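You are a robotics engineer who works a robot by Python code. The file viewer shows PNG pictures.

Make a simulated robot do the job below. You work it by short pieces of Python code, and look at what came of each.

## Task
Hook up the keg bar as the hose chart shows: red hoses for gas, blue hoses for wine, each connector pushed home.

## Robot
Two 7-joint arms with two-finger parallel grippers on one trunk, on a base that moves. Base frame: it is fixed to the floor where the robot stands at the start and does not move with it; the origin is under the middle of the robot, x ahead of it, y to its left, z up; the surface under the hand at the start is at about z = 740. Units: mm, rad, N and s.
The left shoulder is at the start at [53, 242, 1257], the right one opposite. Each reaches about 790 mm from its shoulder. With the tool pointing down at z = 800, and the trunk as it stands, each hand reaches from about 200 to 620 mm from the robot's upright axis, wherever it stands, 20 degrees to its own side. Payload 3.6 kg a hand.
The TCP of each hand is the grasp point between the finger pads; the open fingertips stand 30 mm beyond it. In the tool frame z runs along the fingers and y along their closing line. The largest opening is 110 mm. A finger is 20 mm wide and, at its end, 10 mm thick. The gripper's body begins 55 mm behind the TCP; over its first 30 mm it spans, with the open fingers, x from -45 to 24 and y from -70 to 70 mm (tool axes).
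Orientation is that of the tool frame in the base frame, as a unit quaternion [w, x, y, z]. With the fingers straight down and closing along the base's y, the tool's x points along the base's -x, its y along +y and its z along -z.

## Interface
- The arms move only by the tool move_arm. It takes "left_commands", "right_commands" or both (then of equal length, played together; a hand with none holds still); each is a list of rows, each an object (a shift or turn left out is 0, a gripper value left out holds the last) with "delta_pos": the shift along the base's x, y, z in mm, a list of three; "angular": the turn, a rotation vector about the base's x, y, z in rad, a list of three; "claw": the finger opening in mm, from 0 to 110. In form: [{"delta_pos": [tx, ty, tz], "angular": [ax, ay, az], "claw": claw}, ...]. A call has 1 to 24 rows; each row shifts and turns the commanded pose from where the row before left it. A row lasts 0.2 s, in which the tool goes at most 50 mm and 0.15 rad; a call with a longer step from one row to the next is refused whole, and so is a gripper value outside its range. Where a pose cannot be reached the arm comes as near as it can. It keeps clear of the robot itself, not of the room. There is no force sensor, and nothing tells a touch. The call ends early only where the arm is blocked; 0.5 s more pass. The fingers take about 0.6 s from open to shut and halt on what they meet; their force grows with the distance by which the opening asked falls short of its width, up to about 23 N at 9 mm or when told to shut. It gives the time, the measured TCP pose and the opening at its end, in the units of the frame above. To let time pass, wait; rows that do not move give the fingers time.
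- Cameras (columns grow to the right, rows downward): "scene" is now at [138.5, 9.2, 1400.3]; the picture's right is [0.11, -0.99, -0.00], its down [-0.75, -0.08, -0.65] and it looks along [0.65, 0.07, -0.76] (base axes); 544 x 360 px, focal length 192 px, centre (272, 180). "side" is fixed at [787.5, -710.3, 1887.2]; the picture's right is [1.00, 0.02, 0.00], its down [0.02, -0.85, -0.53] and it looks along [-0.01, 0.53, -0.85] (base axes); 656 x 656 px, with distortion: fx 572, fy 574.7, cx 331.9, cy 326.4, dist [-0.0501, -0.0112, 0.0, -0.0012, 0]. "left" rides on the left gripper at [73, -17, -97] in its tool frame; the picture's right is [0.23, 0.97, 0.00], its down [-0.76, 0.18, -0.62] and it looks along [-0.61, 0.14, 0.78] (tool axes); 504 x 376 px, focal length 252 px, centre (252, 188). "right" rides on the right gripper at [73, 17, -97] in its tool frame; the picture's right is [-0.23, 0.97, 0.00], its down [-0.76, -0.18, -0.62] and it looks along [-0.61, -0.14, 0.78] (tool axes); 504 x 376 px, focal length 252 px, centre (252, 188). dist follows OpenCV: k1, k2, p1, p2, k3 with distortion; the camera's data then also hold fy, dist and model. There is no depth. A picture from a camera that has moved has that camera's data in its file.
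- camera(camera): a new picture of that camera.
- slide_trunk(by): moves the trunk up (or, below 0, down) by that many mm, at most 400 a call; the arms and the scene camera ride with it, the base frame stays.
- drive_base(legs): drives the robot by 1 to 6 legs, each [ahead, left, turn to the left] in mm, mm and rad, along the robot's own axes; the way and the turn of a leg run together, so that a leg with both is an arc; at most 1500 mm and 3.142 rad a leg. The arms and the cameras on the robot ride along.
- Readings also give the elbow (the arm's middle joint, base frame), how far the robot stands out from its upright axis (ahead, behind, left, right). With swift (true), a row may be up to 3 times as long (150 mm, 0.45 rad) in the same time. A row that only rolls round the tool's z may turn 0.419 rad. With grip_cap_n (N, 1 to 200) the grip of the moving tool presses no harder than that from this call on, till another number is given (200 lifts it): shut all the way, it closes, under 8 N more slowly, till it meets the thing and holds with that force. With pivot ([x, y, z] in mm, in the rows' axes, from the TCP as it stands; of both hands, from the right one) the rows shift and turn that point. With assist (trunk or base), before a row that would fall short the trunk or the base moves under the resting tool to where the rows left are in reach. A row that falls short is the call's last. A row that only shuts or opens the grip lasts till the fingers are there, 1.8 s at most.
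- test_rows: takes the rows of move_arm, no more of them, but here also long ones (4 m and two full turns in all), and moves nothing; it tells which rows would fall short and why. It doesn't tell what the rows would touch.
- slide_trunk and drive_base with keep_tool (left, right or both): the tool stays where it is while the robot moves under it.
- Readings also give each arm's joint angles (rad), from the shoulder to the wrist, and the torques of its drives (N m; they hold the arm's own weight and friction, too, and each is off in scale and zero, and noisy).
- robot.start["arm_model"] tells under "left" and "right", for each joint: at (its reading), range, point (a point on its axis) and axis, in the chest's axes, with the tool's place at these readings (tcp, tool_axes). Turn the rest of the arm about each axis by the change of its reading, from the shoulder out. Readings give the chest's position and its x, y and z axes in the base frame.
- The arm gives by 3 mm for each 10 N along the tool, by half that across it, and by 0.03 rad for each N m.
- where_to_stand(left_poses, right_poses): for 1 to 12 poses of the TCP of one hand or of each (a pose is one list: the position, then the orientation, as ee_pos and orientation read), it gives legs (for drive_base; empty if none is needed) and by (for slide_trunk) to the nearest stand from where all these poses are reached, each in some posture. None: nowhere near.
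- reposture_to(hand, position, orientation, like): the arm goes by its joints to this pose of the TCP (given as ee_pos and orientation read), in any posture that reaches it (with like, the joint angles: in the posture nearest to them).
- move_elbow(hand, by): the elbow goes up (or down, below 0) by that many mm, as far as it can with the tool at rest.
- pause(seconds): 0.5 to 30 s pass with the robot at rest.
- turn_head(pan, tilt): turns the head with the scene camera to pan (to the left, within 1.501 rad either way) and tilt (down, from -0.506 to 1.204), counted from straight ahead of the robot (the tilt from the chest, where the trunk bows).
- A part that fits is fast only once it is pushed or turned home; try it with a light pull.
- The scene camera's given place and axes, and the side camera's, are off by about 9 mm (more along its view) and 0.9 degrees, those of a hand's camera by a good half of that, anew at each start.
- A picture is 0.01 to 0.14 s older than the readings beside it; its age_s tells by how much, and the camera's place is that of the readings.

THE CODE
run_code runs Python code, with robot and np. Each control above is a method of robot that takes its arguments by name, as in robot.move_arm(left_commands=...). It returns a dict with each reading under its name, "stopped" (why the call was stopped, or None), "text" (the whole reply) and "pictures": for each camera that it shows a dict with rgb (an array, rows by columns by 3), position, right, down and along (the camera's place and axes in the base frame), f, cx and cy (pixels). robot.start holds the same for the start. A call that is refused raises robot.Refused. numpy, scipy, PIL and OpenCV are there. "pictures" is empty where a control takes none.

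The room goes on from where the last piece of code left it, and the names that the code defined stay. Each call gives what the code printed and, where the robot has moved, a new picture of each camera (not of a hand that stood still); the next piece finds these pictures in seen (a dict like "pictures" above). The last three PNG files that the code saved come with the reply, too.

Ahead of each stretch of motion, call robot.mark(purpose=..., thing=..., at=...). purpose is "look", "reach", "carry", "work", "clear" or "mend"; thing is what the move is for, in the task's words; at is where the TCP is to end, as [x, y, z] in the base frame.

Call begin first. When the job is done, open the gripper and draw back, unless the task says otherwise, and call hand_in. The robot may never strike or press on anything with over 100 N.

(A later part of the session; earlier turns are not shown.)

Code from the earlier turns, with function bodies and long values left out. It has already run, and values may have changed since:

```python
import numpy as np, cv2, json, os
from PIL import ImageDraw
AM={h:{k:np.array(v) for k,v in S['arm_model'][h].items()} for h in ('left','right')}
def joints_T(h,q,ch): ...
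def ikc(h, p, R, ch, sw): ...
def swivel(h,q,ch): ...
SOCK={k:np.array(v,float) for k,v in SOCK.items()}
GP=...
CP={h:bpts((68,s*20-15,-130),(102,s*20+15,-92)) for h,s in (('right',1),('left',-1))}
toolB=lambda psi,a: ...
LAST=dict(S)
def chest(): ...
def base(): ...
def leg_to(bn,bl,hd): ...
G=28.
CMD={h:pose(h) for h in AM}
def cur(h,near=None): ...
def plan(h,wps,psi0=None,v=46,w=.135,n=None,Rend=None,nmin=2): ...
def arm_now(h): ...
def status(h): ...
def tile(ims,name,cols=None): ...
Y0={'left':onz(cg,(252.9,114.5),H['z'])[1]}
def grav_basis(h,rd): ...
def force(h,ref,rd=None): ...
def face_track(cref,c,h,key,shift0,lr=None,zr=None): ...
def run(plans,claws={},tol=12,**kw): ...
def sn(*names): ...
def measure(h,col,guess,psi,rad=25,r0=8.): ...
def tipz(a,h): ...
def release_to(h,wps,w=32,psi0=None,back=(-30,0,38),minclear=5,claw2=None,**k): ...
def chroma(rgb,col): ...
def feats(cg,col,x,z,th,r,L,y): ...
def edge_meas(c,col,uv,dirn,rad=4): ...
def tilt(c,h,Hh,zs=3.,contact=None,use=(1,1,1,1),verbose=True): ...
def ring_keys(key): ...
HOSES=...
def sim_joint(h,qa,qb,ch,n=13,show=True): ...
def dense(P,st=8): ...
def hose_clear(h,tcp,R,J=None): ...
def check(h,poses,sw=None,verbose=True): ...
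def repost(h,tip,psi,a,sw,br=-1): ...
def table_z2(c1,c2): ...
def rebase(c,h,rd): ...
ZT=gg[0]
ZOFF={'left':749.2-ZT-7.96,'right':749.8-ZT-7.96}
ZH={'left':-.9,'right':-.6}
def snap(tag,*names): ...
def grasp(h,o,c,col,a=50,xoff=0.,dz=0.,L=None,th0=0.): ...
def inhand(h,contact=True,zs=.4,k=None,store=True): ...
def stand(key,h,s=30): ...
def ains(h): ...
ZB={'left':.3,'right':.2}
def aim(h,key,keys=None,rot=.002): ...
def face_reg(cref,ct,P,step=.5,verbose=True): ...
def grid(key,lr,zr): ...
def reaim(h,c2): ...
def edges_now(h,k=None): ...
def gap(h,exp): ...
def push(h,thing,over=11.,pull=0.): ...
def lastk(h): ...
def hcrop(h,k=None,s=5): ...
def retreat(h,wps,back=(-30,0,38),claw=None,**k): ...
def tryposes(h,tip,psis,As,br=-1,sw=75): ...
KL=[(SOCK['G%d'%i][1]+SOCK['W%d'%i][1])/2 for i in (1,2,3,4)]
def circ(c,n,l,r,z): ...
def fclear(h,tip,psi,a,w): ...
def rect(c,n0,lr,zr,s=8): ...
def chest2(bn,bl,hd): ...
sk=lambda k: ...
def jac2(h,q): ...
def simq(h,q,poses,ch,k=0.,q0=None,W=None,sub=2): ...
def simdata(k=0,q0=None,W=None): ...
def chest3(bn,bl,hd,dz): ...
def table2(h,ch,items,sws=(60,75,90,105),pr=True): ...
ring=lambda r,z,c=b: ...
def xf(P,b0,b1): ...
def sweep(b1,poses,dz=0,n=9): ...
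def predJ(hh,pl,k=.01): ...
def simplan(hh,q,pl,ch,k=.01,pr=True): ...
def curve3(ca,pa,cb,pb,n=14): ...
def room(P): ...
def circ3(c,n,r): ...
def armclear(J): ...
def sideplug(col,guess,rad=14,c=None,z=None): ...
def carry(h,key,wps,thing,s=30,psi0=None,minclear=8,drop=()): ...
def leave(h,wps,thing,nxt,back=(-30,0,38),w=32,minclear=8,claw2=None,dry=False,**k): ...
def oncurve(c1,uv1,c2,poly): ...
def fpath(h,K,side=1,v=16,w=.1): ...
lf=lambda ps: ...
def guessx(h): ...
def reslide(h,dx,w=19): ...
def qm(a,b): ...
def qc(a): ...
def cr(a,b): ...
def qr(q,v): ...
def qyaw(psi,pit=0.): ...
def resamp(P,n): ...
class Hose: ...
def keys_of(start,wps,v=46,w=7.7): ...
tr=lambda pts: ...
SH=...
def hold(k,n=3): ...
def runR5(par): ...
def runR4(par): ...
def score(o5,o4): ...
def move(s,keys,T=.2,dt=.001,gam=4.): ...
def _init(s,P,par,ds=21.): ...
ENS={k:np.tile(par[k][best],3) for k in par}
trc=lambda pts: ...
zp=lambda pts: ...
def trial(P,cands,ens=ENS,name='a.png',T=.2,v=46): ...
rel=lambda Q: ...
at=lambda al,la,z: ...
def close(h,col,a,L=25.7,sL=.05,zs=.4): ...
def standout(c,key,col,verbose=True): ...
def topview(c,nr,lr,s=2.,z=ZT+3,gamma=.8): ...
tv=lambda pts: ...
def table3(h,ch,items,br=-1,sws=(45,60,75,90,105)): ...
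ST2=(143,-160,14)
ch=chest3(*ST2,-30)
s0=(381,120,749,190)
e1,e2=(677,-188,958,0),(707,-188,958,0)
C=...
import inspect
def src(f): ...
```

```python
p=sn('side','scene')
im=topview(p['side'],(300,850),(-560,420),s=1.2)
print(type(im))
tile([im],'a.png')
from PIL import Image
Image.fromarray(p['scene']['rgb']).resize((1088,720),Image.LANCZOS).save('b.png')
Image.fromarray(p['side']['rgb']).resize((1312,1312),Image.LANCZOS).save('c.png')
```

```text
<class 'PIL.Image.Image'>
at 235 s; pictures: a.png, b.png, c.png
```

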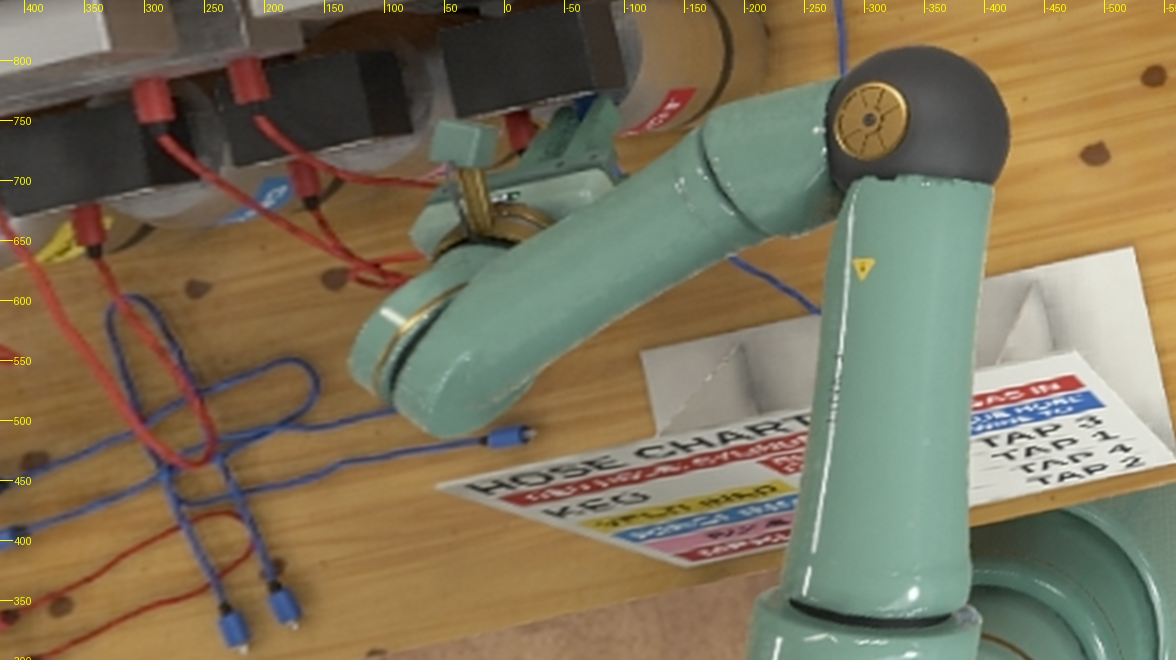

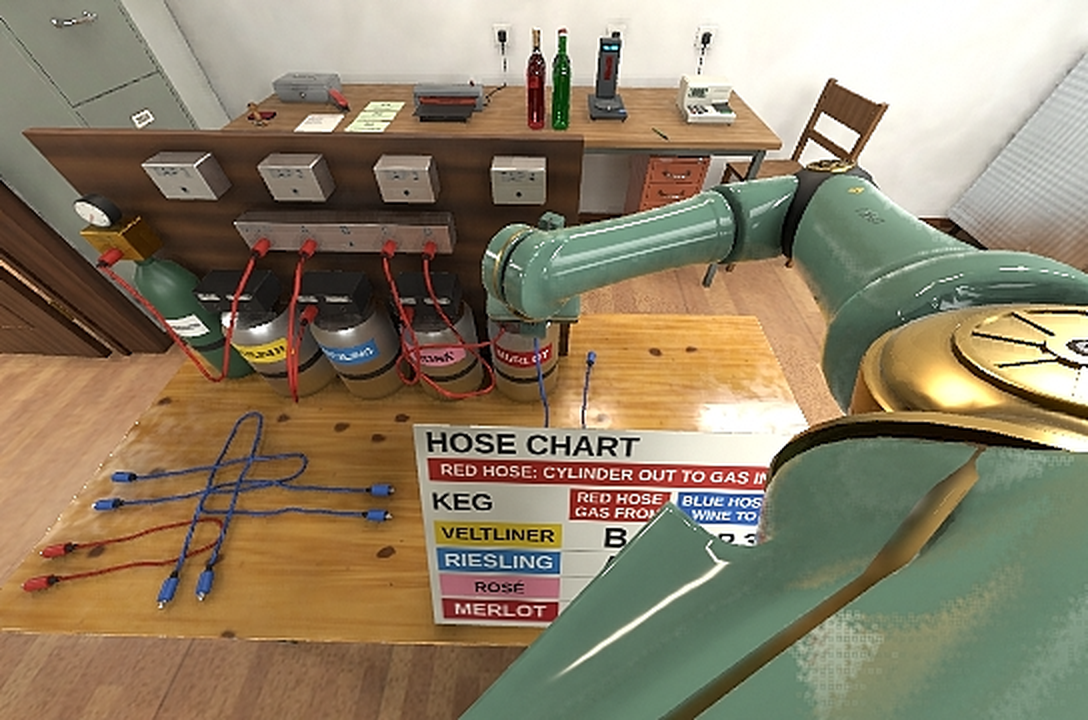

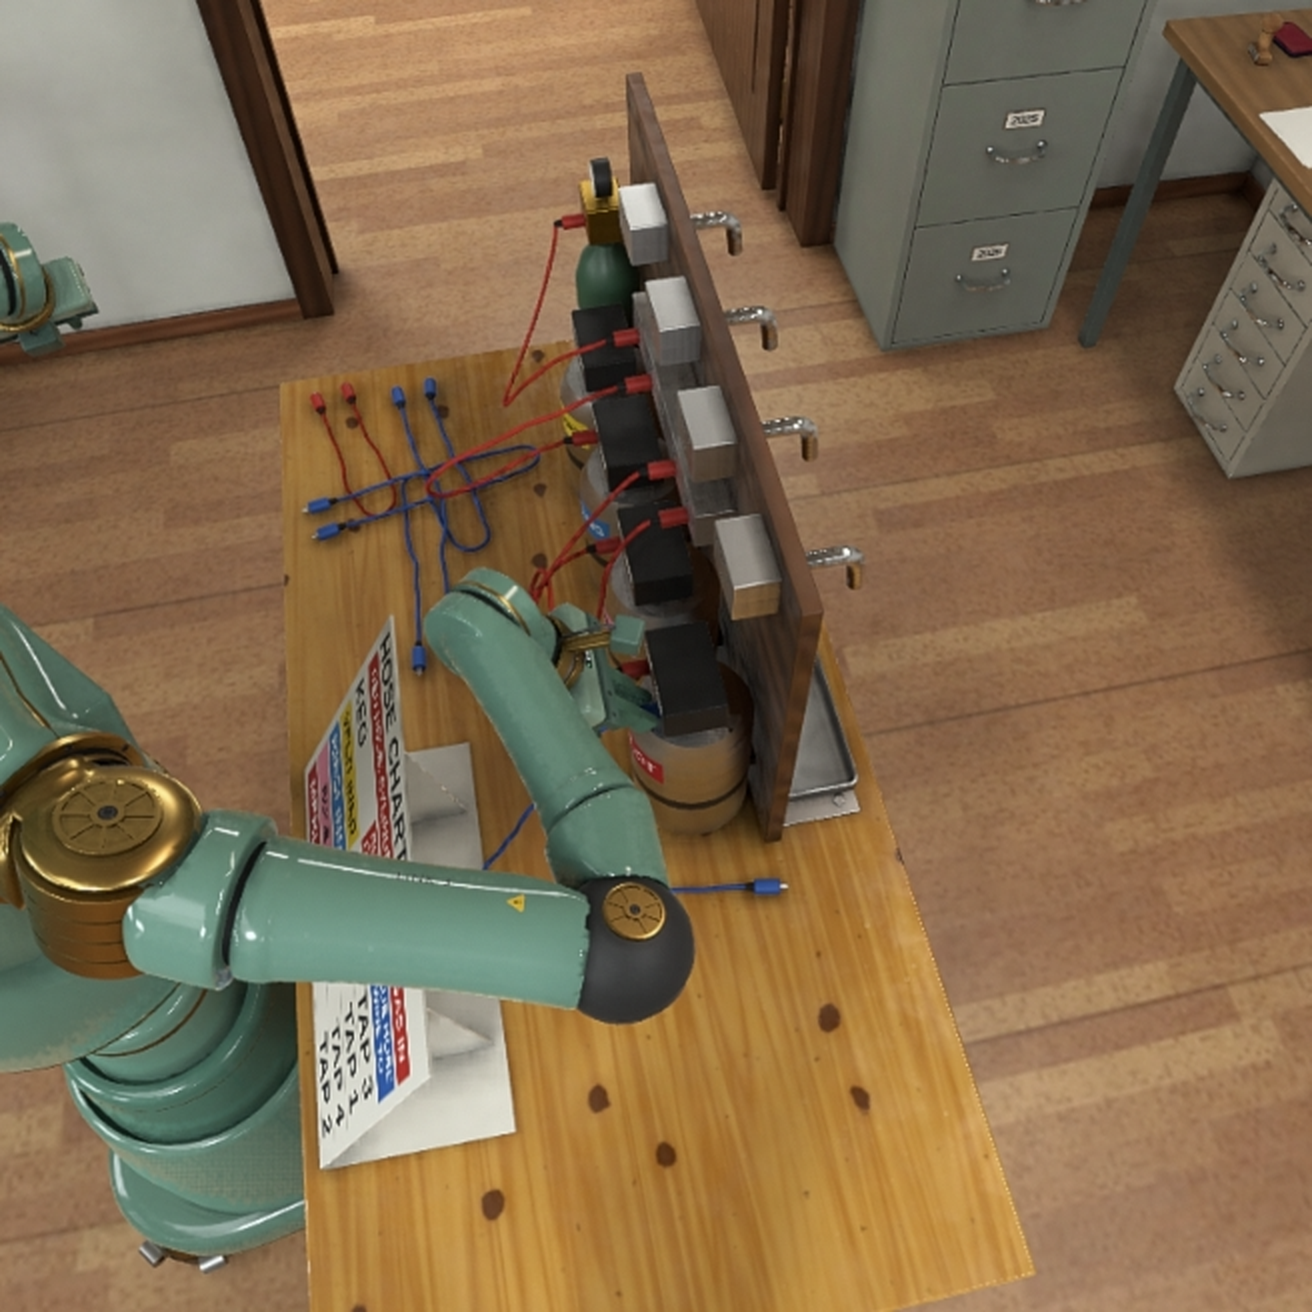

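```python
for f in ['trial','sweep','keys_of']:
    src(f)
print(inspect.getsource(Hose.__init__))
print([m for m in dir(Hose) if not m.startswith('__')])
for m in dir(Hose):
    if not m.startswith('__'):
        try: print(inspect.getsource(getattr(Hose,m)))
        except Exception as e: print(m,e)
for k in SH: 
    P=np.array(SH[k]); print(k,len(P),np.linalg.norm(np.diff(P,axis=0),axis=1).sum().round(),P.round().tolist())
for k in HOSES: print(k,np.array(HOSES[k]).round().tolist())
```

```text
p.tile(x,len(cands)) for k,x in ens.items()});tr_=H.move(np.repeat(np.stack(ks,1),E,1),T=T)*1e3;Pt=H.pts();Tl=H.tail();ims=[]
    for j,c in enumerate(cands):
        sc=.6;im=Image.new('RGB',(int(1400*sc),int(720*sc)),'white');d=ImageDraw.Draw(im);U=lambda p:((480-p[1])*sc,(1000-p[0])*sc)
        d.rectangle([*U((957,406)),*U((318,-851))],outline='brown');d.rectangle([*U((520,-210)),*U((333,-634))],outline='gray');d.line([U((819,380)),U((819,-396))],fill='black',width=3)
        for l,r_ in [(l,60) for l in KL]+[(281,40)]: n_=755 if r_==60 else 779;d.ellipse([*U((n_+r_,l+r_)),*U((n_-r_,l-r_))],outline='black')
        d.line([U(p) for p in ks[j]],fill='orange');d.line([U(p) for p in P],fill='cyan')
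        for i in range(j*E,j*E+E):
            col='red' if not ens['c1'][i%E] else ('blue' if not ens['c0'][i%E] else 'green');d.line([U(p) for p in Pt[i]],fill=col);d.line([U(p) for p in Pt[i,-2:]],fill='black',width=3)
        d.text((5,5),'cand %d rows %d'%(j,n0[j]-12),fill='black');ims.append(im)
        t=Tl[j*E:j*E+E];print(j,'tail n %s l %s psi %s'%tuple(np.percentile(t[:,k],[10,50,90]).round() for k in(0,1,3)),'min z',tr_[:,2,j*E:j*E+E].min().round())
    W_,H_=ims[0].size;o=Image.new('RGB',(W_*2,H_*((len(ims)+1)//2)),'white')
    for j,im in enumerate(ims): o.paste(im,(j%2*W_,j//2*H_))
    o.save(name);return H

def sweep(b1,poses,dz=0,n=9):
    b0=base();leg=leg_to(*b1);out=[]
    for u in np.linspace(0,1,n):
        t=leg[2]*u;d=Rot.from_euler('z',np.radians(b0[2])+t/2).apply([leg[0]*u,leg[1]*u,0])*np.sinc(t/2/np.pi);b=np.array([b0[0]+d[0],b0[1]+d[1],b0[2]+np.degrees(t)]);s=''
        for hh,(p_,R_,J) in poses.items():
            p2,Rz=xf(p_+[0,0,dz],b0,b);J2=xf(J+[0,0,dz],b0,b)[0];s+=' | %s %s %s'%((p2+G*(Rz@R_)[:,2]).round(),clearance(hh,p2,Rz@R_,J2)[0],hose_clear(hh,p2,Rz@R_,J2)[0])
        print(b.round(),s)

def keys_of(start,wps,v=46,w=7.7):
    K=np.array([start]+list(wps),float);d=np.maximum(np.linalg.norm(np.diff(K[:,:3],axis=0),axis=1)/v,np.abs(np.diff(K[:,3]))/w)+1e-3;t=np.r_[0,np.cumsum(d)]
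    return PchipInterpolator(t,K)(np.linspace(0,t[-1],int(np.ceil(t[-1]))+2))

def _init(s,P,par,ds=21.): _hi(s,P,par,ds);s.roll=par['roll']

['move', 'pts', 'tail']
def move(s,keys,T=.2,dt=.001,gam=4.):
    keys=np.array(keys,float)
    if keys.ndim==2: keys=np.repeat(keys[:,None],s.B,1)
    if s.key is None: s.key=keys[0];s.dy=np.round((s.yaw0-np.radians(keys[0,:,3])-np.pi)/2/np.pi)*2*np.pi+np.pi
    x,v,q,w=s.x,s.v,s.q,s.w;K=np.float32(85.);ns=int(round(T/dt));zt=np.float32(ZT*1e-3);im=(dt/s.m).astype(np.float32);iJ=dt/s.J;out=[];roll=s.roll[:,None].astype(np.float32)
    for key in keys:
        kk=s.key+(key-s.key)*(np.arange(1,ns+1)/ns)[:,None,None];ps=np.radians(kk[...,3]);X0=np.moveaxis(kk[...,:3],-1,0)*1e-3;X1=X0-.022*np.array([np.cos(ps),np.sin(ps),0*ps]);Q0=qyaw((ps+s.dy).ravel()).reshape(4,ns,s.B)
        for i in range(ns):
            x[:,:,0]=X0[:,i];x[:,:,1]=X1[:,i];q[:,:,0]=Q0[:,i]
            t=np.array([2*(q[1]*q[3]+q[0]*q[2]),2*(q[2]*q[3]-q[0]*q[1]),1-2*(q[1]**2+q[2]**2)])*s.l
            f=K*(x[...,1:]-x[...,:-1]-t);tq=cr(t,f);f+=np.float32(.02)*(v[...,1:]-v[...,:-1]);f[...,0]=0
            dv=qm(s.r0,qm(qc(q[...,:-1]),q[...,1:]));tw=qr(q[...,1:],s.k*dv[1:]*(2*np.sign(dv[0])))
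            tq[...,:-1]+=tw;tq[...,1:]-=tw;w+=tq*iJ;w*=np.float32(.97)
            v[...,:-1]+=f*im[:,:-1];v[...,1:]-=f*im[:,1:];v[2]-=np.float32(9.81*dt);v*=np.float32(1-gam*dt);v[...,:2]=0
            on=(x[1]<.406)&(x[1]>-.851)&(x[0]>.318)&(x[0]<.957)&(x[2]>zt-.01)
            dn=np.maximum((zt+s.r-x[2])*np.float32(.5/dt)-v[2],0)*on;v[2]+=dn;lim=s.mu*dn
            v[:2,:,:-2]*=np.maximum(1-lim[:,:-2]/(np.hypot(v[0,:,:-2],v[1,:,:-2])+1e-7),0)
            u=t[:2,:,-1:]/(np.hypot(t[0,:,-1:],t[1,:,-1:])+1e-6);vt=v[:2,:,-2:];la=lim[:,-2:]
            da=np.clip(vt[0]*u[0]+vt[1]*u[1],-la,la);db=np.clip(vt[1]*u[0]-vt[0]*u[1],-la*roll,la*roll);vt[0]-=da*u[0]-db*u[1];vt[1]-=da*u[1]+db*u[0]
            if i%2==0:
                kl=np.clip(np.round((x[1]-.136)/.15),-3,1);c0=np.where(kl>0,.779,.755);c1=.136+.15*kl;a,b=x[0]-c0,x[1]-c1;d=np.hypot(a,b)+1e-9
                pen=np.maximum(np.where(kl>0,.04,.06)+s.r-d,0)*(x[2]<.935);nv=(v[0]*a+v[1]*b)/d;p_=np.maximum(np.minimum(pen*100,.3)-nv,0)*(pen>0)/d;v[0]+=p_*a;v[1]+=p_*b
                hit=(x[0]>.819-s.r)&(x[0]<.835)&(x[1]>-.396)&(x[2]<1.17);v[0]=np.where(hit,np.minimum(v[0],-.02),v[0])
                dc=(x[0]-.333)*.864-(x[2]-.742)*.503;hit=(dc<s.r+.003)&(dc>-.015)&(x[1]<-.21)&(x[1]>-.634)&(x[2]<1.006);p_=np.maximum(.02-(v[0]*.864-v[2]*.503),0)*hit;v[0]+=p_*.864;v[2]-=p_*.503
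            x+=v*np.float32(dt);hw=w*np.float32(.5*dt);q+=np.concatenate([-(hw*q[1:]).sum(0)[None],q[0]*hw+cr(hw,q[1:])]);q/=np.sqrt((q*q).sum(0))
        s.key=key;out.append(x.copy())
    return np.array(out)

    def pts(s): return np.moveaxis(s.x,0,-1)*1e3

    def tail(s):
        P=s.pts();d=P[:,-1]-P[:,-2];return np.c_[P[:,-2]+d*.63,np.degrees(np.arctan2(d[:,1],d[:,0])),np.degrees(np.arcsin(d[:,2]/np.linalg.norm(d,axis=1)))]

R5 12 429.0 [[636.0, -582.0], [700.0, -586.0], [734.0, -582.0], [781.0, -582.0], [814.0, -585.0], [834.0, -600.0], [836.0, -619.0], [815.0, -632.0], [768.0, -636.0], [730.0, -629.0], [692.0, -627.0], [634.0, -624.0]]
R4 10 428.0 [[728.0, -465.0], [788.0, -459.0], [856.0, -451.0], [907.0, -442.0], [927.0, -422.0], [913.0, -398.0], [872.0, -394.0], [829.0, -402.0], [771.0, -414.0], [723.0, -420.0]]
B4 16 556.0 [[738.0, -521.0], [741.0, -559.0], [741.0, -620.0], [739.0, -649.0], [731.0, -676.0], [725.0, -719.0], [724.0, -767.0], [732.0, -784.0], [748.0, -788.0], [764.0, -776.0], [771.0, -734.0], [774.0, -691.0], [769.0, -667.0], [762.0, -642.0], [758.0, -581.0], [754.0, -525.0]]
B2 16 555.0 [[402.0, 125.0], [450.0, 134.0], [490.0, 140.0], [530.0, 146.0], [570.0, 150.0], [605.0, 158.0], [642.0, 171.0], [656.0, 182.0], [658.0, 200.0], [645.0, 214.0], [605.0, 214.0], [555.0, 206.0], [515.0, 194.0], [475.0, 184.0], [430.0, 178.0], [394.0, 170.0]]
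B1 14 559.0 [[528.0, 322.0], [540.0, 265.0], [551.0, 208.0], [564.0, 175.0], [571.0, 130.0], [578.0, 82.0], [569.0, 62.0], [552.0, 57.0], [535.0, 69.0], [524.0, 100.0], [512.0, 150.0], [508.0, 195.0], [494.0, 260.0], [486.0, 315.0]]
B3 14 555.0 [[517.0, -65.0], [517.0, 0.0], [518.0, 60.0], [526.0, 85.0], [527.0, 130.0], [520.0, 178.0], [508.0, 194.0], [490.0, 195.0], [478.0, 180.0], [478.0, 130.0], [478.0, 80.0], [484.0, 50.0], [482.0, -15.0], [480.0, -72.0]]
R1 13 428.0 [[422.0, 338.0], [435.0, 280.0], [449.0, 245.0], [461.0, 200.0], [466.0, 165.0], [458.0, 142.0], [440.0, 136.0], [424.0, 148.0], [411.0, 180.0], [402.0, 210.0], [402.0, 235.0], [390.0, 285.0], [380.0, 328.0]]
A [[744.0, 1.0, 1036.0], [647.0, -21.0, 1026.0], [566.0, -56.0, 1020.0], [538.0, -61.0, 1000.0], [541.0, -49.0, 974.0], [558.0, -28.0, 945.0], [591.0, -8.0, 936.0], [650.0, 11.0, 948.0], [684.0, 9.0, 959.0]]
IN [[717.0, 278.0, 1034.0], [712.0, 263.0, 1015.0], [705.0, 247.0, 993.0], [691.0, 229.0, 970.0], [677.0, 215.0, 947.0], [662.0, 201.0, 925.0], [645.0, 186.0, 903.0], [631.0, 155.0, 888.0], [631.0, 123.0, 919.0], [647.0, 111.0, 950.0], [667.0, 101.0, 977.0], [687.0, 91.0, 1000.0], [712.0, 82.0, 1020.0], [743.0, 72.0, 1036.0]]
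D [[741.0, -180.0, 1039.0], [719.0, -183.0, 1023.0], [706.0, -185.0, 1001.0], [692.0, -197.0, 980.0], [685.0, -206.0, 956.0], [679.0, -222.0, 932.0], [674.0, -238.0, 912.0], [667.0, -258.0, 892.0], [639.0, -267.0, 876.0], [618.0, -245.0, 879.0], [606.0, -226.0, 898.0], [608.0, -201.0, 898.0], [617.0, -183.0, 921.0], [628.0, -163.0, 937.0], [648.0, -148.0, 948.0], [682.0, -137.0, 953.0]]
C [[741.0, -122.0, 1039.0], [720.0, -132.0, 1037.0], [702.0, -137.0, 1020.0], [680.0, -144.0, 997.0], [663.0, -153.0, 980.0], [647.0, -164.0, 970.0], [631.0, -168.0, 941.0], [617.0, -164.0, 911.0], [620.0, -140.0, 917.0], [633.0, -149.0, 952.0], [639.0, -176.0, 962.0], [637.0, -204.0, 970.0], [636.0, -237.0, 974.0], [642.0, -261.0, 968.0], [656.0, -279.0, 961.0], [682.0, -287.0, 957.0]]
at 235 s; pictures: none, as the robot has not moved
```

```python
print({k:np.round(np.array(v,float),5)[:8].tolist() for k,v in ENS.items()})
print(LAST.keys()); print(LAST['text'][:1800])
print(GP.min(0),GP.max(0),CP['left'].min(0),CP['left'].max(0),CP['right'].min(0),CP['right'].max(0),len(GP))
print(ZH,Y0,ZB,ZOFF,G)
```

```text
{'EI': [0.00046, 0.0004, 0.00061, 0.00054, 0.00062, 0.0006, 0.00042, 0.00053], 'GJ': [0.91888, 1.36843, 1.52003, 0.75702, 0.86422, 0.58744, 1.4961, 0.86887], 'mp': [0.003, 0.003, 0.00779, 0.00465, 0.00581, 0.00459, 0.00415, 0.00363], 'mu': [0.5, 0.12, 0.39, 0.2, 0.46, 0.1, 0.3, 0.25], 'roll': [0.03673, 0.03777, 0.51082, 0.13336, 0.74467, 0.76549, 0.21555, 0.1486], 'c0': [1.0, 1.0, 1.0, 1.0, 1.0, 1.0, 1.0, 1.0], 'c1': [0.0, 0.0, 0.0, 0.0, 0.0, 0.0, 0.0, 0.0]}
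dict_keys(['stopped', 'text', 'time', 'left_ee_pos', 'left_orientation', 'left_gripper_width', 'left_joint angles', 'left_joint torques', 'left_elbow', 'right_ee_pos', 'right_orientation', 'right_gripper_width', 'right_joint angles', 'right_joint torques', 'right_elbow', 'trunk travel left (down, up)', 'robot x, y, heading', 'stands out', 'chest position', 'chest axes', 'head pan, tilt', 'pictures', 'arm_model', "left joints allow a turn about the tool's z of", 'right hand out of reach, approached as far as the arm can', "right joints allow a turn about the tool's z of"])
time: 234.7
left_ee_pos: [162.6, 167.3, 1121.2]
left_orientation: [-0.289, 0.495, 0.798, 0.182]
left_gripper_width: 32.0
left_joint angles: [2.45, 1.014, -2.293, 2.393, 2.059, -2.182, -0.056]
left_joint torques: [11.28, -5.95, 3.87, -1.96, -0.43, -0.41, 0.08]
left_elbow: [-59.0, 102.3, 1345.5]
right_ee_pos: [745.7, -185.3, 982.5]
right_orientation: [-0.034, 0.949, 0.102, 0.296]
right_gripper_width: 14.7
right_joint angles: [1.307, 1.082, -1.477, 2.224, 1.401, -2.056, -0.579]
right_joint torques: [10.44, 3.9, 5.09, -0.64, -0.98, -1.07, -0.36]
right_elbow: [756.2, -474.9, 1168.5]
right joints allow a turn about the tool's z of: [3.491, -2.443]
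trunk travel left (down, up): [-347.0, 417.0]
robot x, y, heading: [220.3, -354.0, 0.95]
stands out: [476.0, 290.0, 567.0, 567.0]
chest position: [243.9, -323.5, 1232.1]
chest axes: [[0.5835, 0.8046, -0.1101], [-0.8095, 0.5871, -0.0003], [0.0644, 0.0893, 0.9939]]
head pan, tilt: [-0.719, 0.862]
[ -46.  -60. -112.] [ 25.  60. -10.] [  68.  -35. -130.] [102.  -5. -92.] [  68.    5. -130.] [102.  35. -92.] 387
{'left': -0.9, 'right': -0.6} {'left': np.float64(0.4391789051791992), 'right': 0.0} {'left': 0.3, 'right': 0.2} {'left': np.float64(-0.4556326102289949), 'right': np.float64(0.14436738977091412)} 28.0
at 235 s; pictures: none, as the robot has not moved
```

```python
E2={k:v[:16] for k,v in ENS.items()}
def stages(P,stg,ens=E2,name='a.png',v=46,hold=5,others=()):
    H=Hose(P,ens);rows=[];last=stg[0][0];sc=.5;outs=[]
    for j,s in enumerate(stg):
        s=s[1:] if j==0 else s
        k=np.vstack([keys_of(last,s,v=v),[s[-1]]*hold]);last=s[-1];tr_=H.move(k)*1e3;Pt=H.pts();Tl=H.tail();outs.append(Tl)
        im=Image.new('RGB',(1300,340),'white');d=ImageDraw.Draw(im)
        U=lambda p:((460-p[1])*sc,(860-p[0])*sc);V=lambda p:(500+(460-p[1])*sc,(1380-p[2])*sc);W=lambda p:(980+(p[0]-220)*sc,(1380-p[2])*sc)
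        d.rectangle([*U((860,406)),*U((318,-480))],outline='brown');d.rectangle([*U((520,-210)),*U((333,-480))],outline='gray')
        for l,r_ in [(l,60) for l in KL]+[(281,40)]: n_=755 if r_==60 else 779;d.ellipse([*U((n_+r_,l+r_)),*U((n_-r_,l-r_))],outline='black')
        d.line([V((0,406,ZT)),V((0,-480,ZT))],fill='brown');d.line([W((318,0,ZT)),W((819,0,ZT)),W((819,0,1170))],fill='brown');d.rectangle([*W((695,0,987)),*W((815,0,ZT))],outline='black')
        for F in (U,V,W):
            for Q in HOSES.values(): d.line([F(p) for p in Q],fill=(255,190,190),width=2)
            d.line([F(p) for p in k],fill='orange')
        for o in others: d.line([U(p) for p in SH[o]],fill='cyan')
        for i in range(len(Pt)):
            col='green' if not ens['c1'][i] else 'blue'
            for F in (U,V,W): d.line([F(p) for p in Pt[i]],fill=col);d.line([F(p) for p in Pt[i,-2:]],fill='black',width=3)
        d.text((5,5),'stage %d %s'%(j,np.round(s[-1])),fill='black');rows.append(im)
        for nm,m in (('held clamped',~ens['c1']),('held ball',ens['c1'])):
            if m.any(): t=Tl[m];print(j,nm,'n %s l %s z %s psi %s'%tuple(np.percentile(t[:,k],[0,50,100]).round() for k in(0,1,2,3)))
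    o=Image.new('RGB',(1300,340*len(rows)),'white')
    for j,im in enumerate(rows): o.paste(im,(0,340*j))
    o.save(name);return H
import time;t0=time.time()
H_=stages(SH['B2'],[[(381,120,749,190),(400,115,850,190)],[(470,90,980,170)],[(520,60,1120,120)],[(520,0,1260,50)]],others=['B1','B3','R1']);print(time.time()-t0)
```

```text
0 held clamped n [371. 373. 373.] l [164. 164. 167.] z [749. 749. 749.] psi [-167. -167. -164.]
0 held ball n [363. 373. 373.] l [163. 164. 175.] z [749. 749. 750.] psi [-171. -167. -166.]
1 held clamped n [369. 373. 377.] l [161. 164. 170.] z [749. 749. 749.] psi [-177. -167. -154.]
1 held ball n [332. 350. 372.] l [164. 171. 227.] z [749. 749. 750.] psi [164. 176. 178.]
2 held clamped n [390. 433. 495.] l [122. 133. 149.] z [749. 749. 749.] psi [153. 157. 178.]
2 held ball n [346. 355. 378.] l [161. 183. 240.] z [749. 750. 751.] psi [128. 141. 147.]
3 held clamped n [487. 507. 523.] l [-69. -31.   6.] z [749. 753. 759.] psi [ 68.  88. 106.]
3 held ball n [404. 412. 433.] l [ 87. 114. 139.] z [758. 759. 759.] psi [115. 127. 130.]
7.644367933273315
at 235 s; pictures: a.png
```

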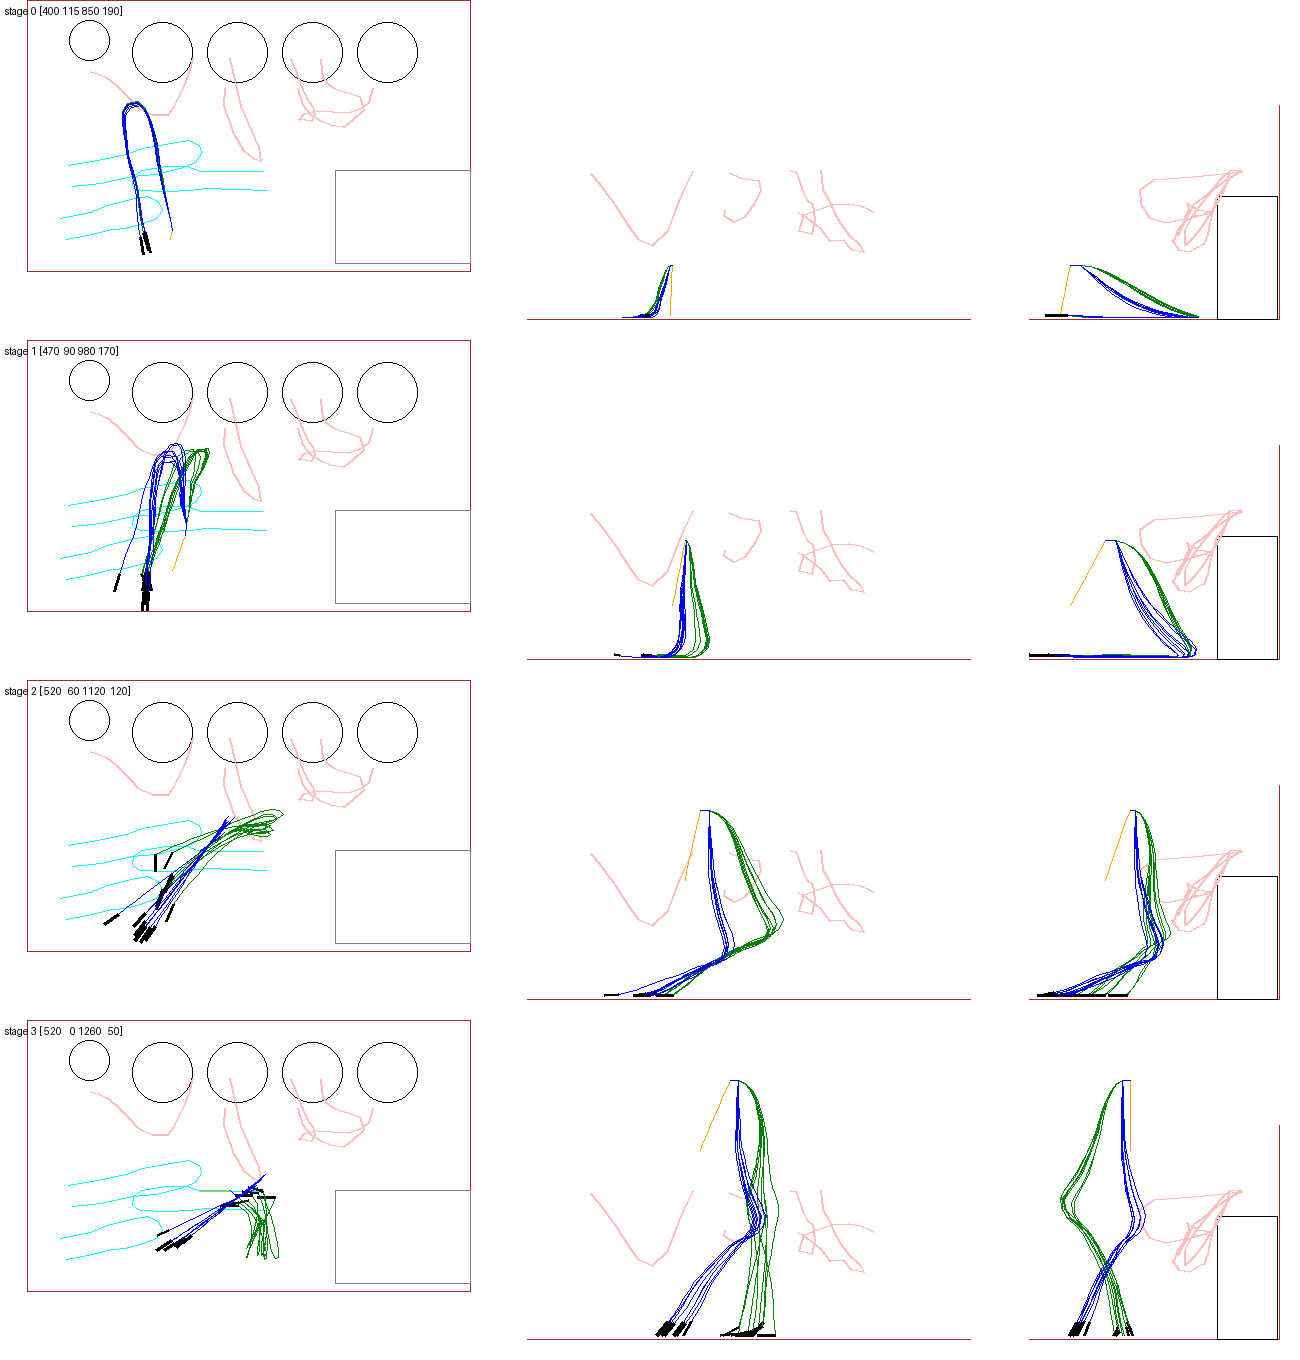

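```python
def sockitem(k,a=55,s=13): return (k,SOCK[k]-[s,0,0],0,a)
itemsL=[('B2',(381,120,750),190,57),('hi',(590,80,1320),90,35),('hi0',(560,60,1320),20,35),sockitem('W3'),('B2t',(440,20,750),135,57),sockitem('T4'),('B3',(478,-95,750),-91,57),sockitem('W1'),sockitem('T3'),('B1',(530,348,750),93,57),sockitem('W2'),sockitem('T1'),('R1',(417,361,750),102,57),sockitem('G1'),sockitem('B')]
for st in [(143,-160,14),(143,-200,-15),(120,-100,-30)]:
    print(st);table3('left',chest3(*st,-30),itemsL)
```

```text
(143, -160, 14)
B2    d463  | m 0.04  139 table | m 0.30  139 table | m 0.59  139 table | m 0.80  139 table | m 0.80  139 table
hi    d531  |                   |                   |                   |                   |                  
hi0   d343  | m 0.13  433 tap2  | m 0.38  433 tap2  | m 0.39  433 tap2  | m 0.18  390 reg   |                  
W3    d525  | m 0.02  110 chart | m 0.10  110 chart | m 0.15  110 chart | m 0.19  110 chart | m 0.19  110 chart
B2t   d504  | m 0.02  108 chart | m 0.22  108 chart | m 0.42  108 chart | m 0.51  108 chart | m 0.55  108 chart
T4    d644  |                   |                   |                   |                   |                  
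B3    d451  | m 0.00  139 table | m 0.21  139 table | m 0.33  139 table | m 0.32  139 table | m 0.34  139 table
W1    d448  | m 0.12  134 plugI | m 0.36  134 plugI | m 0.64  134 plugI | m 0.85  134 plugI | m 0.85  134 plugI
T3    d562  | m 0.06  145 tap3  | m 0.11  145 tap3  | m 0.14  145 tap3  | m 0.14  145 tap3  | m 0.12  145 tap3 
B1    d510  | m 0.12  125 keg1  | m 0.41  125 keg1  | m 0.73  125 keg1  | m 1.07  125 keg1  | m 1.03  125 keg1 
W2    d464  | m 0.25  134 plugA | m 0.45  134 plugA | m 0.60  134 plugA | m 0.64  134 plugA | m 0.63  134 plugA
T1    d504  | m 0.19  145 tap1  | m 0.44  145 tap1  | m 0.72  145 tap1  | m 0.90  145 tap1  | m 0.88  145 tap1 
R1    d447  | m 0.07  139 table | m 0.40  139 table | m 0.82  139 table | m 0.85  139 table | m 0.85  139 table
G1    d453  | m 0.08  145 tap1  | m 0.34  145 tap1  | m 0.64  145 tap1  | m 0.87  145 tap1  | m 0.87  145 tap1 
B     d519  | m 0.32   99 tap2  | m 0.40   99 tap2  | m 0.45   99 tap2  | m 0.47   99 tap2  | m 0.46   99 tap2 
(143, -200, -15)
B2    d395  | m 0.27  139 table | m 0.61  139 table | m 0.61  139 table | m 0.61  139 table | m 0.61  139 table
hi    d409  |                   |                   |                   |                   |                  
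hi0   d254  | m 0.04  330 chart | m 0.04  330 chart | m 0.04  330 chart | m 0.04  330 chart |                  
W3    d388  | m 0.13  110 chart | m 0.35  110 chart | m 0.58  110 chart | m 0.58  110 chart | m 0.58  110 chart
B2t   d400  |                   | m 0.24  108 chart | m 0.56  108 chart | m 0.63  108 chart | m 0.57  108 chart
T4    d507  | m 0.36  145 tap4  | m 0.53  145 tap4  | m 0.58  145 tap4  | m 0.59  145 tap4  | m 0.56  145 tap4 
B3    d365  | m 0.01  139 table | m 0.06  139 table | m 0.04  139 table | m 0.22  139 table | m 0.33  139 table
W1    d343  | m 0.39  134 plugI | m 0.39  134 plugI | m 0.39  134 plugI | m 0.39  134 plugI | m 0.39  134 plugI
T3    d424  | m 0.16  145 tap3  | m 0.41  145 tap3  | m 0.71  145 tap3  | m 0.74  145 tap3  | m 0.73  145 tap3 
B1    d453  | m 0.57  125 keg1  | m 0.88  125 keg1  | m 0.85  125 keg1  | m 0.80  125 keg1  | m 0.82  125 keg1 
W2    d335  | m 0.14  134 plugA | m 0.15  134 plugA | m 0.35  134 plugA | m 0.35  134 plugA | m 0.35  134 plugA
T1    d402  | m 0.27  145 tap1  | m 0.47  145 tap1  | m 0.63  145 tap1  | m 0.50  145 tap1  | m 0.63  145 tap1 
R1    d412  | m 0.13  139 table | m 0.23  139 table | m 0.32  139 table | m 0.41  139 table | m 0.52  139 table
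G1    d360  | m 0.45  145 tap1  | m 0.45  145 tap1  | m 0.45  145 tap1  | m 0.45  145 tap1  | m 0.45  145 tap1 
B     d385  | m 0.07   99 tap2  | m 0.24   99 tap2  | m 0.54   99 tap2  | m 0.56   99 tap2  | m 0.56   99 tap2 
(120, -100, -30)
B2    d363  | m 0.47  139 table | m 0.47  139 table | m 0.47  139 table | m 0.47  139 table | m 0.47  139 table
hi    d409  |                   |                   |                   |                   |                  
hi0   d253  | m 0.04  355 chart | m 0.04  355 chart |                   |                   |                  
W3    d403  | m 0.10  110 chart | m 0.34  110 chart | m 0.62  110 chart | m 0.64  110 chart | m 0.64  110 chart
B2t   d400  |                   | m 0.24   93 plugG | m 0.57   98 plugG | m 0.63  107 plugG | m 0.63  108 chart
T4    d529  | m 0.29  145 tap4  | m 0.53  145 tap4  | m 0.64  145 tap4  | m 0.65  145 tap4  | m 0.63  145 tap4 
B3    d352  |                   | m 0.34  134 plugO | m 0.38  139 table | m 0.03  139 table | m-0.08  139 table
W1    d304  | m 0.23  134 plugI | m 0.23  134 plugI | m 0.23  134 plugI | m 0.23  134 plugI | m 0.23  134 plugI
T3    d430  | m 0.09  145 tap3  | m 0.35  145 tap3  | m 0.66  145 tap3  | m 0.76  145 tap3  | m 0.60  126 tap1 
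B1    d410  | m 0.46  125 keg1  | m 0.36  125 keg1  | m 0.40  125 keg1  | m 0.48  125 keg1  | m 0.56  125 keg1 
W2    d324  | m 0.19  134 plugA | m 0.20  134 plugA | m 0.31  134 plugA | m 0.31  134 plugA | m 0.31  134 plugA
T1    d360  | m 0.25  145 tap1  | m 0.45  145 tap1  | m 0.45  145 tap1  | m 0.45  145 tap1  | m 0.45  145 tap1 
R1    d369  |                   | m 0.06  139 table | m 0.16  139 table | m 0.26  139 table | m 0.37  139 table
G1    d313  | m 0.27  145 tap1  | m 0.27  145 tap1  | m 0.27  145 tap1  | m 0.27  145 tap1  | m 0.27  145 tap1 
B     d375  | m 0.14   99 tap2  | m 0.32   99 tap2  | m 0.48   99 tap2  | m 0.52   99 tap2  | m 0.52   99 tap2
at 235 s; pictures: none, as the robot has not moved
```

```python
h='right'
STL=(143,-190,-10)
pl=leave(h,[(np.array([635,-385,1100.]),0,72)],'Merlot wine connector',None,dry=True)
qs,Js=simplan(h,arm_now(h)[0],pl,chest(),pr=False)
sweep(STL,{'right':(pl[-1][0],pl[-1][1],Js[-1]),'left':(*CMD['left'],arm_now('left')[1])})
print(leg_to(*STL))
table3('left',chest3(*STL,-30),itemsL+[('hi1',(600,130,1330),20,40),('hi2',(520,140,1150),90,45),('hi3',(430,80,1330),0,40)])
```

```text
right 6 rows; clear ((34, 'grip-plugW4'), 0) hose ((74, 'grip-C'), 2) | every row is in reach
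sim sw [92 93 93 94 96 97] margin 0.09 row 3 joint 4 arm (114, 'chart') all (34, 'grip-plugW4') hose (40, 'grip-C')
[ 141. -392.   42.]  | [ 635. -385. 1100.] (131, 'cam-tap4') (157, 'grip-C') | [ 189.  147. 1100.] (380, 'grip-chart') (346, 'grip-A')
[ 131. -368.   36.]  | [ 623. -417. 1100.] (156, 'cam-tap4') (176, 'grip-C') | [ 241.  162. 1100.] (364, 'grip-chart') (316, 'grip-A')
[ 124. -343.   29.]  | [ 607. -448. 1100.] (154, 'grip-chart') (199, 'grip-C') | [ 293.  171. 1100.] (348, 'grip-chart') (286, 'grip-A')
[ 120. -317.   23.]  | [ 587. -476. 1100.] (143, 'grip-chart') (224, 'grip-C') | [ 346.  174. 1100.] (332, 'grip-chart') (258, 'grip-A')
[ 119. -291.   16.]  | [ 565. -502. 1100.] (132, 'grip-chart') (250, 'grip-C') | [ 400.  172. 1100.] (308, 'grip-plugG2') (229, 'grip-A')
[ 120. -265.   10.]  | [ 540. -526. 1100.] (126, 'grip-chart') (277, 'grip-C') | [ 452.  163. 1100.] (273, 'grip-plugG2') (201, 'grip-A')
[ 125. -239.    3.]  | [ 512. -546. 1100.] (125, 'grip-chart') (304, 'grip-C') | [ 503.  148. 1100.] (233, 'grip-plugIN') (175, 'grip-A')
[ 133. -214.   -3.]  | [ 482. -563. 1100.] (125, 'grip-chart') (330, 'grip-C') | [ 553.  127. 1100.] (190, 'grip-plugIN') (146, 'grip-IN')
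[ 143. -190.  -10.]  | [ 451. -576. 1100.] (127, 'grip-chart') (357, 'grip-C') | [ 599.  101. 1100.] (154, 'grip-plugIN') (115, 'grip-IN')
[60.10616416600126, 200.7161863757169, -0.9134002064888223]
B2    d402  | m 0.11  139 table | m 0.63  139 table | m 0.63  139 table | m 0.63  139 table | m 0.63  139 table
hi    d431  |                   |                   |                   |                   |                  
hi0   d267  | m 0.09  353 chart | m 0.09  353 chart | m 0.09  353 chart | m 0.02  353 chart |                  
W3    d415  | m 0.19  110 chart | m 0.40  110 chart | m 0.64  110 chart | m 0.69  110 chart | m 0.69  110 chart
B2t   d417  |                   | m 0.22  108 chart | m 0.50  108 chart | m 0.71  108 chart | m 0.58  108 chart
T4    d534  | m 0.30  145 tap4  | m 0.37  145 tap4  | m 0.40  145 tap4  | m 0.41  145 tap4  | m 0.39  145 tap4 
B3    d377  |                   | m 0.13  139 table | m-0.02  139 table | m 0.16  139 table | m 0.27  139 table
W1    d357  | m 0.36  134 plugI | m 0.38  134 plugI | m 0.37  134 plugI | m 0.44  134 plugI | m 0.44  134 plugI
T3    d450  | m 0.25  145 tap3  | m 0.49  145 tap3  | m 0.76  145 tap3  | m 0.86  145 tap3  | m 0.78  145 tap3 
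B1    d457  | m 0.27  125 keg1  | m 0.89  125 keg1  | m 0.89  125 keg1  | m 0.89  125 keg1  | m 0.89  125 keg1 
W2    d357  | m 0.01  134 plugA | m 0.22  134 plugA | m 0.44  134 plugA | m 0.44  134 plugA | m 0.44  134 plugA
T1    d415  | m 0.22  145 tap1  | m 0.42  145 tap1  | m 0.56  145 tap1  | m 0.69  145 tap1  | m 0.69  145 tap1 
R1    d410  | m 0.67  139 table | m 0.59  139 table | m 0.53  139 table | m 0.56  139 table | m 0.62  139 table
G1    d370  | m 0.44  145 tap1  | m 0.50  145 tap1  | m 0.20  145 tap1  | m 0.50  145 tap1  | m 0.50  145 tap1 
B     d408  | m 0.04   99 tap2  | m 0.30   99 tap2  | m 0.62   99 tap2  | m 0.66   99 tap2  | m 0.66   99 tap2 
hi1   d316  |                   | m 0.20  353 chart | m 0.28  353 chart | m 0.28  353 chart | m 0.28  353 chart
hi2   d291  | m 0.10  248 tap2  | m 0.06  248 tap2  |                   |                   |                  
hi3   d248  |                   |                   |                   |                   |
at 235 s; pictures: scene, side
```

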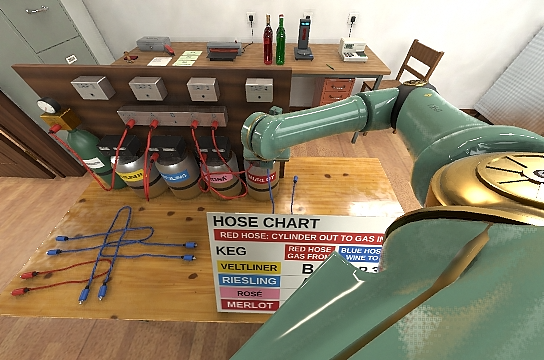

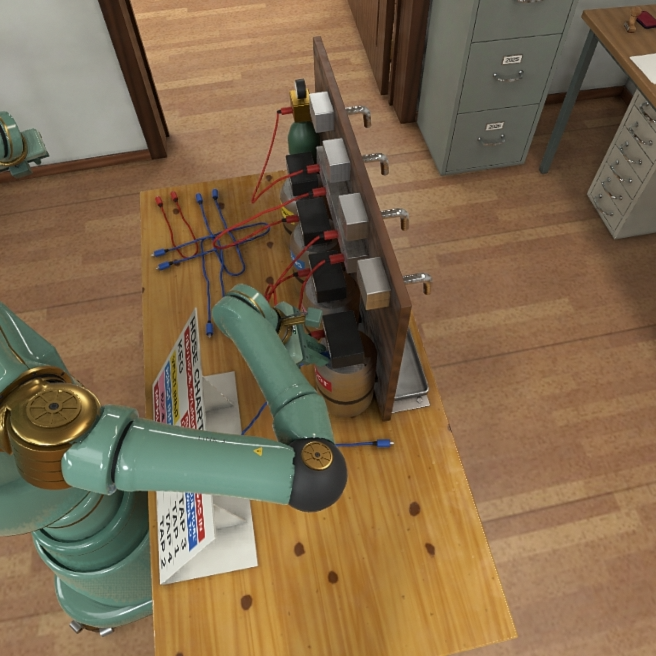

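```python
def plan_from(h,start,wps,**k):
    old=CMD[h];R=toolB(start[1],start[2]);CMD[h]=(np.array(start[0],float)-G*R[:,2],R)
    try: return plan(h,[(np.array(w[0],float),w[1],w[2]) for w in wps],psi0=start[1],**k)
    finally: CMD[h]=old
def simpath(h,q,ch,segs,start):
    for nm,wps in segs:
        pl=plan_from(h,start,wps);qs,Js=simplan(h,q,pl,ch,pr=False);lo,hi=AM[h]['range'].T;mg=np.minimum(qs-lo,hi-qs);i=np.unravel_index(mg.argmin(),mg.shape)
        print('  %-5s rows %2d margin %5.2f (row %d j%d) sw %3.0f arm %s hose %s'%(nm,len(pl),mg.min(),i[0],i[1]+1,swivel(h,qs[-1],ch),min(armclear(J) for J in Js),min(hose_clear(h,p_,R_,J)[0] for (p_,R_),J in zip(pl,Js))))
        q=qs[-1];start=wps[-1]
    return q
segs=[('pre',[((440,120,900),170,57),((381,120,790),190,57)]),('g',[((381,120,750),190,57)]),
 ('lift',[((400,118,850),185,57),((470,130,1000),140,55),((530,150,1150),70,48),((600,130,1320),10,42)]),
 ('lay',[((500,120,1320),0,42),((470,-20,1130),-20,50),((560,-150,1060),-10,55),((677,-176,985),0,55)]),
 ('W3',[((707,-188,958),0,55)]),('out',[((660,-180,1020),0,55),((500,-60,1080),80,57),((440,20,790),135,57)]),
 ('T4',[((440,0,900),125,57),((540,-170,1130),50,55),((730,-315,1116),0,55)])]
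b0=base();Pl,psl,al=cur('left',104)
for st in [STL,(110,-230,-10),(100,-200,-5),(130,-260,-5)]:
    print(st);P1=xf(Pl,b0,st)[0];simpath('left',arm_now('left')[0],chest3(*st,-30),segs,(P1,psl+st[2]-b0[2],al))
```

```text
(143, -190, -10)
  pre   rows 20 margin -0.17 (row 16 j3) sw  44 arm (129, 'plugIN') hose (87, 'grip-A')
  g     rows  3 margin -0.08 (row 0 j3) sw  40 arm (139, 'table') hose (91, 'wrist-IN')
  lift  rows 27 margin -0.07 (row 2 j3) sw 113 arm (142, 'keg1') hose (91, 'wrist-IN')
  lay   rows 17 margin -0.44 (row 8 j4) sw  78 arm (121, 'chart') hose (-2, 'grip-C')
  W3    rows  3 margin  0.57 (row 0 j4) sw  80 arm (110, 'chart') hose (-10, 'grip-D')
  out   rows 23 margin  0.03 (row 21 j3) sw  48 arm (79, 'chart') hose (-26, 'fore-A')
  T4    rows 21 margin  0.03 (row 0 j3) sw  98 arm (84, 'chart') hose (-25, 'wrist-A')
(110, -230, -10)
  pre   rows 20 margin -0.15 (row 15 j3) sw  44 arm (131, 'plugIN') hose (88, 'grip-A')
  g     rows  3 margin -0.06 (row 0 j3) sw  40 arm (139, 'table') hose (91, 'wrist-IN')
  lift  rows 27 margin -0.03 (row 2 j3) sw 116 arm (142, 'keg1') hose (91, 'wrist-IN')
  lay   rows 17 margin -0.34 (row 8 j4) sw  78 arm (121, 'chart') hose (-2, 'grip-C')
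  W3    rows  3 margin  0.61 (row 0 j4) sw  79 arm (110, 'chart') hose (-10, 'grip-D')
  out   rows 23 margin  0.06 (row 20 j3) sw  50 arm (79, 'chart') hose (-24, 'wrist-A')
  T4    rows 21 margin  0.07 (row 0 j3) sw  99 arm (84, 'chart') hose (-25, 'wrist-A')
(100, -200, -5)
  pre   rows 20 margin -0.03 (row 16 j3) sw  46 arm (134, 'keg1') hose (95, 'grip-A')
  g     rows  3 margin  0.02 (row 0 j3) sw  44 arm (139, 'table') hose (91, 'wrist-IN')
  lift  rows 27 margin  0.05 (row 2 j3) sw 108 arm (142, 'keg1') hose (91, 'wrist-IN')
  lay   rows 17 margin -0.25 (row 8 j4) sw  91 arm (121, 'chart') hose (-2, 'grip-C')
  W3    rows  3 margin  0.74 (row 2 j2) sw  93 arm (110, 'chart') hose (-10, 'grip-D')
  out   rows 23 margin  0.20 (row 21 j3) sw  56 arm (79, 'chart') hose (-24, 'wrist-A')
  T4    rows 21 margin  0.20 (row 9 j5) sw 109 arm (84, 'chart') hose (-25, 'wrist-A')
(130, -260, -5)
  pre   rows 20 margin -0.11 (row 15 j3) sw  45 arm (132, 'plugIN') hose (90, 'grip-A')
  g     rows  3 margin -0.03 (row 0 j3) sw  41 arm (139, 'table') hose (91, 'wrist-IN')
  lift  rows 27 margin -0.00 (row 2 j3) sw 115 arm (142, 'keg1') hose (91, 'wrist-IN')
  lay   rows 17 margin -0.32 (row 8 j4) sw  78 arm (121, 'chart') hose (-2, 'grip-C')
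  W3    rows  3 margin  0.57 (row 0 j4) sw  80 arm (110, 'chart') hose (-10, 'grip-D')
  out   rows 23 margin  0.06 (row 20 j3) sw  50 arm (79, 'chart') hose (-24, 'wrist-A')
  T4    rows 21 margin  0.07 (row 0 j3) sw  98 arm (84, 'chart') hose (-25, 'wrist-A')
at 235 s; pictures: none, as the robot has not moved
```

```python
def seat(key,s=0): p=SOCK[key]-[13+s,0,0];return (*p,0)
t0=time.time()
H_=stages(SH['B2'],[[(381,120,749,190),(400,118,850,180),(480,110,980,120)],[(600,112,1010,30),seat('W1',30)],[seat('W1',15),seat('W1')]],others=['B1','B3','R1'],name='a.png')
H_=stages(SH['B1'],[[(530,348,749,93),(535,320,850,90),(540,170,1000,60)],[(560,20,1080,20),(640,-38,1030,0),seat('W2',30)],[seat('W2',15),seat('W2')]],others=['B3','R1'],name='b.png')
H_=stages(SH['B3'],[[(518,-90,749,-91),(518,-100,850,-88),(530,-140,980,-60)],[(600,-172,1030,-15),seat('W3',30)],[seat('W3',15),seat('W3')]],others=['R1'],name='c.png')
```

```text
0 held clamped n [370. 373. 377.] l [160. 163. 164.] z [749. 749. 749.] psi [-178. -171.  173.]
0 held ball n [328. 346. 372.] l [161. 175. 242.] z [748. 749. 750.] psi [-180.  177.  180.]
1 held clamped n [367. 381. 681.] l [164. 181. 288.] z [749. 749. 749.] psi [-177. -147.  165.]
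1 held ball n [340. 360. 502.] l [  5. 171. 178.] z [749. 749. 750.] psi [-119.  173.  180.]
2 held clamped n [369. 398. 721.] l [163. 189. 281.] z [749. 749. 749.] psi [-167. -151.  170.]
2 held ball n [341. 360. 579.] l [-23. 171. 178.] z [749. 749. 750.] psi [-101.  173.  179.]
0 held clamped n [455. 482. 486.] l [312. 333. 337.] z [749. 749. 749.] psi [80. 90. 96.]
0 held ball n [456. 484. 484.] l [334. 337. 338.] z [749. 749. 750.] psi [ 95.  96. 102.]
1 held clamped n [475. 483. 511.] l [193. 236. 269.] z [749. 749. 749.] psi [ 95. 111. 118.]
1 held ball n [494. 579. 663.] l [131. 255. 290.] z [749. 749. 750.] psi [ 61.  86. 109.]
2 held clamped n [479. 485. 520.] l [192. 235. 269.] z [749. 749. 749.] psi [ 95. 118. 129.]
2 held ball n [494. 657. 744.] l [131. 215. 290.] z [749. 749. 750.] psi [ 52.  70. 110.]
0 held clamped n [377. 469. 478.] l [-269. -227. -179.] z [749. 749. 749.] psi [-91.   5.  65.]
0 held ball n [350. 427. 466.] l [-278. -236. -121.] z [749. 749. 750.] psi [-157. -115. -103.]
1 held clamped n [427. 477. 513.] l [-394. -329. -218.] z [749. 749. 749.] psi [-146.   72.  104.]
1 held ball n [344. 438. 518.] l [-335. -279. -117.] z [749. 749. 750.] psi [-154. -142.  169.]
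2 held clamped n [463. 488. 513.] l [-396. -330. -218.] z [749. 749. 749.] psi [-157.   72.  104.]
2 held ball n [344. 465. 614.] l [-383. -281. -117.] z [749. 749. 750.] psi [-156. -125.  169.]
at 235 s; pictures: a.png, b.png, c.png
```

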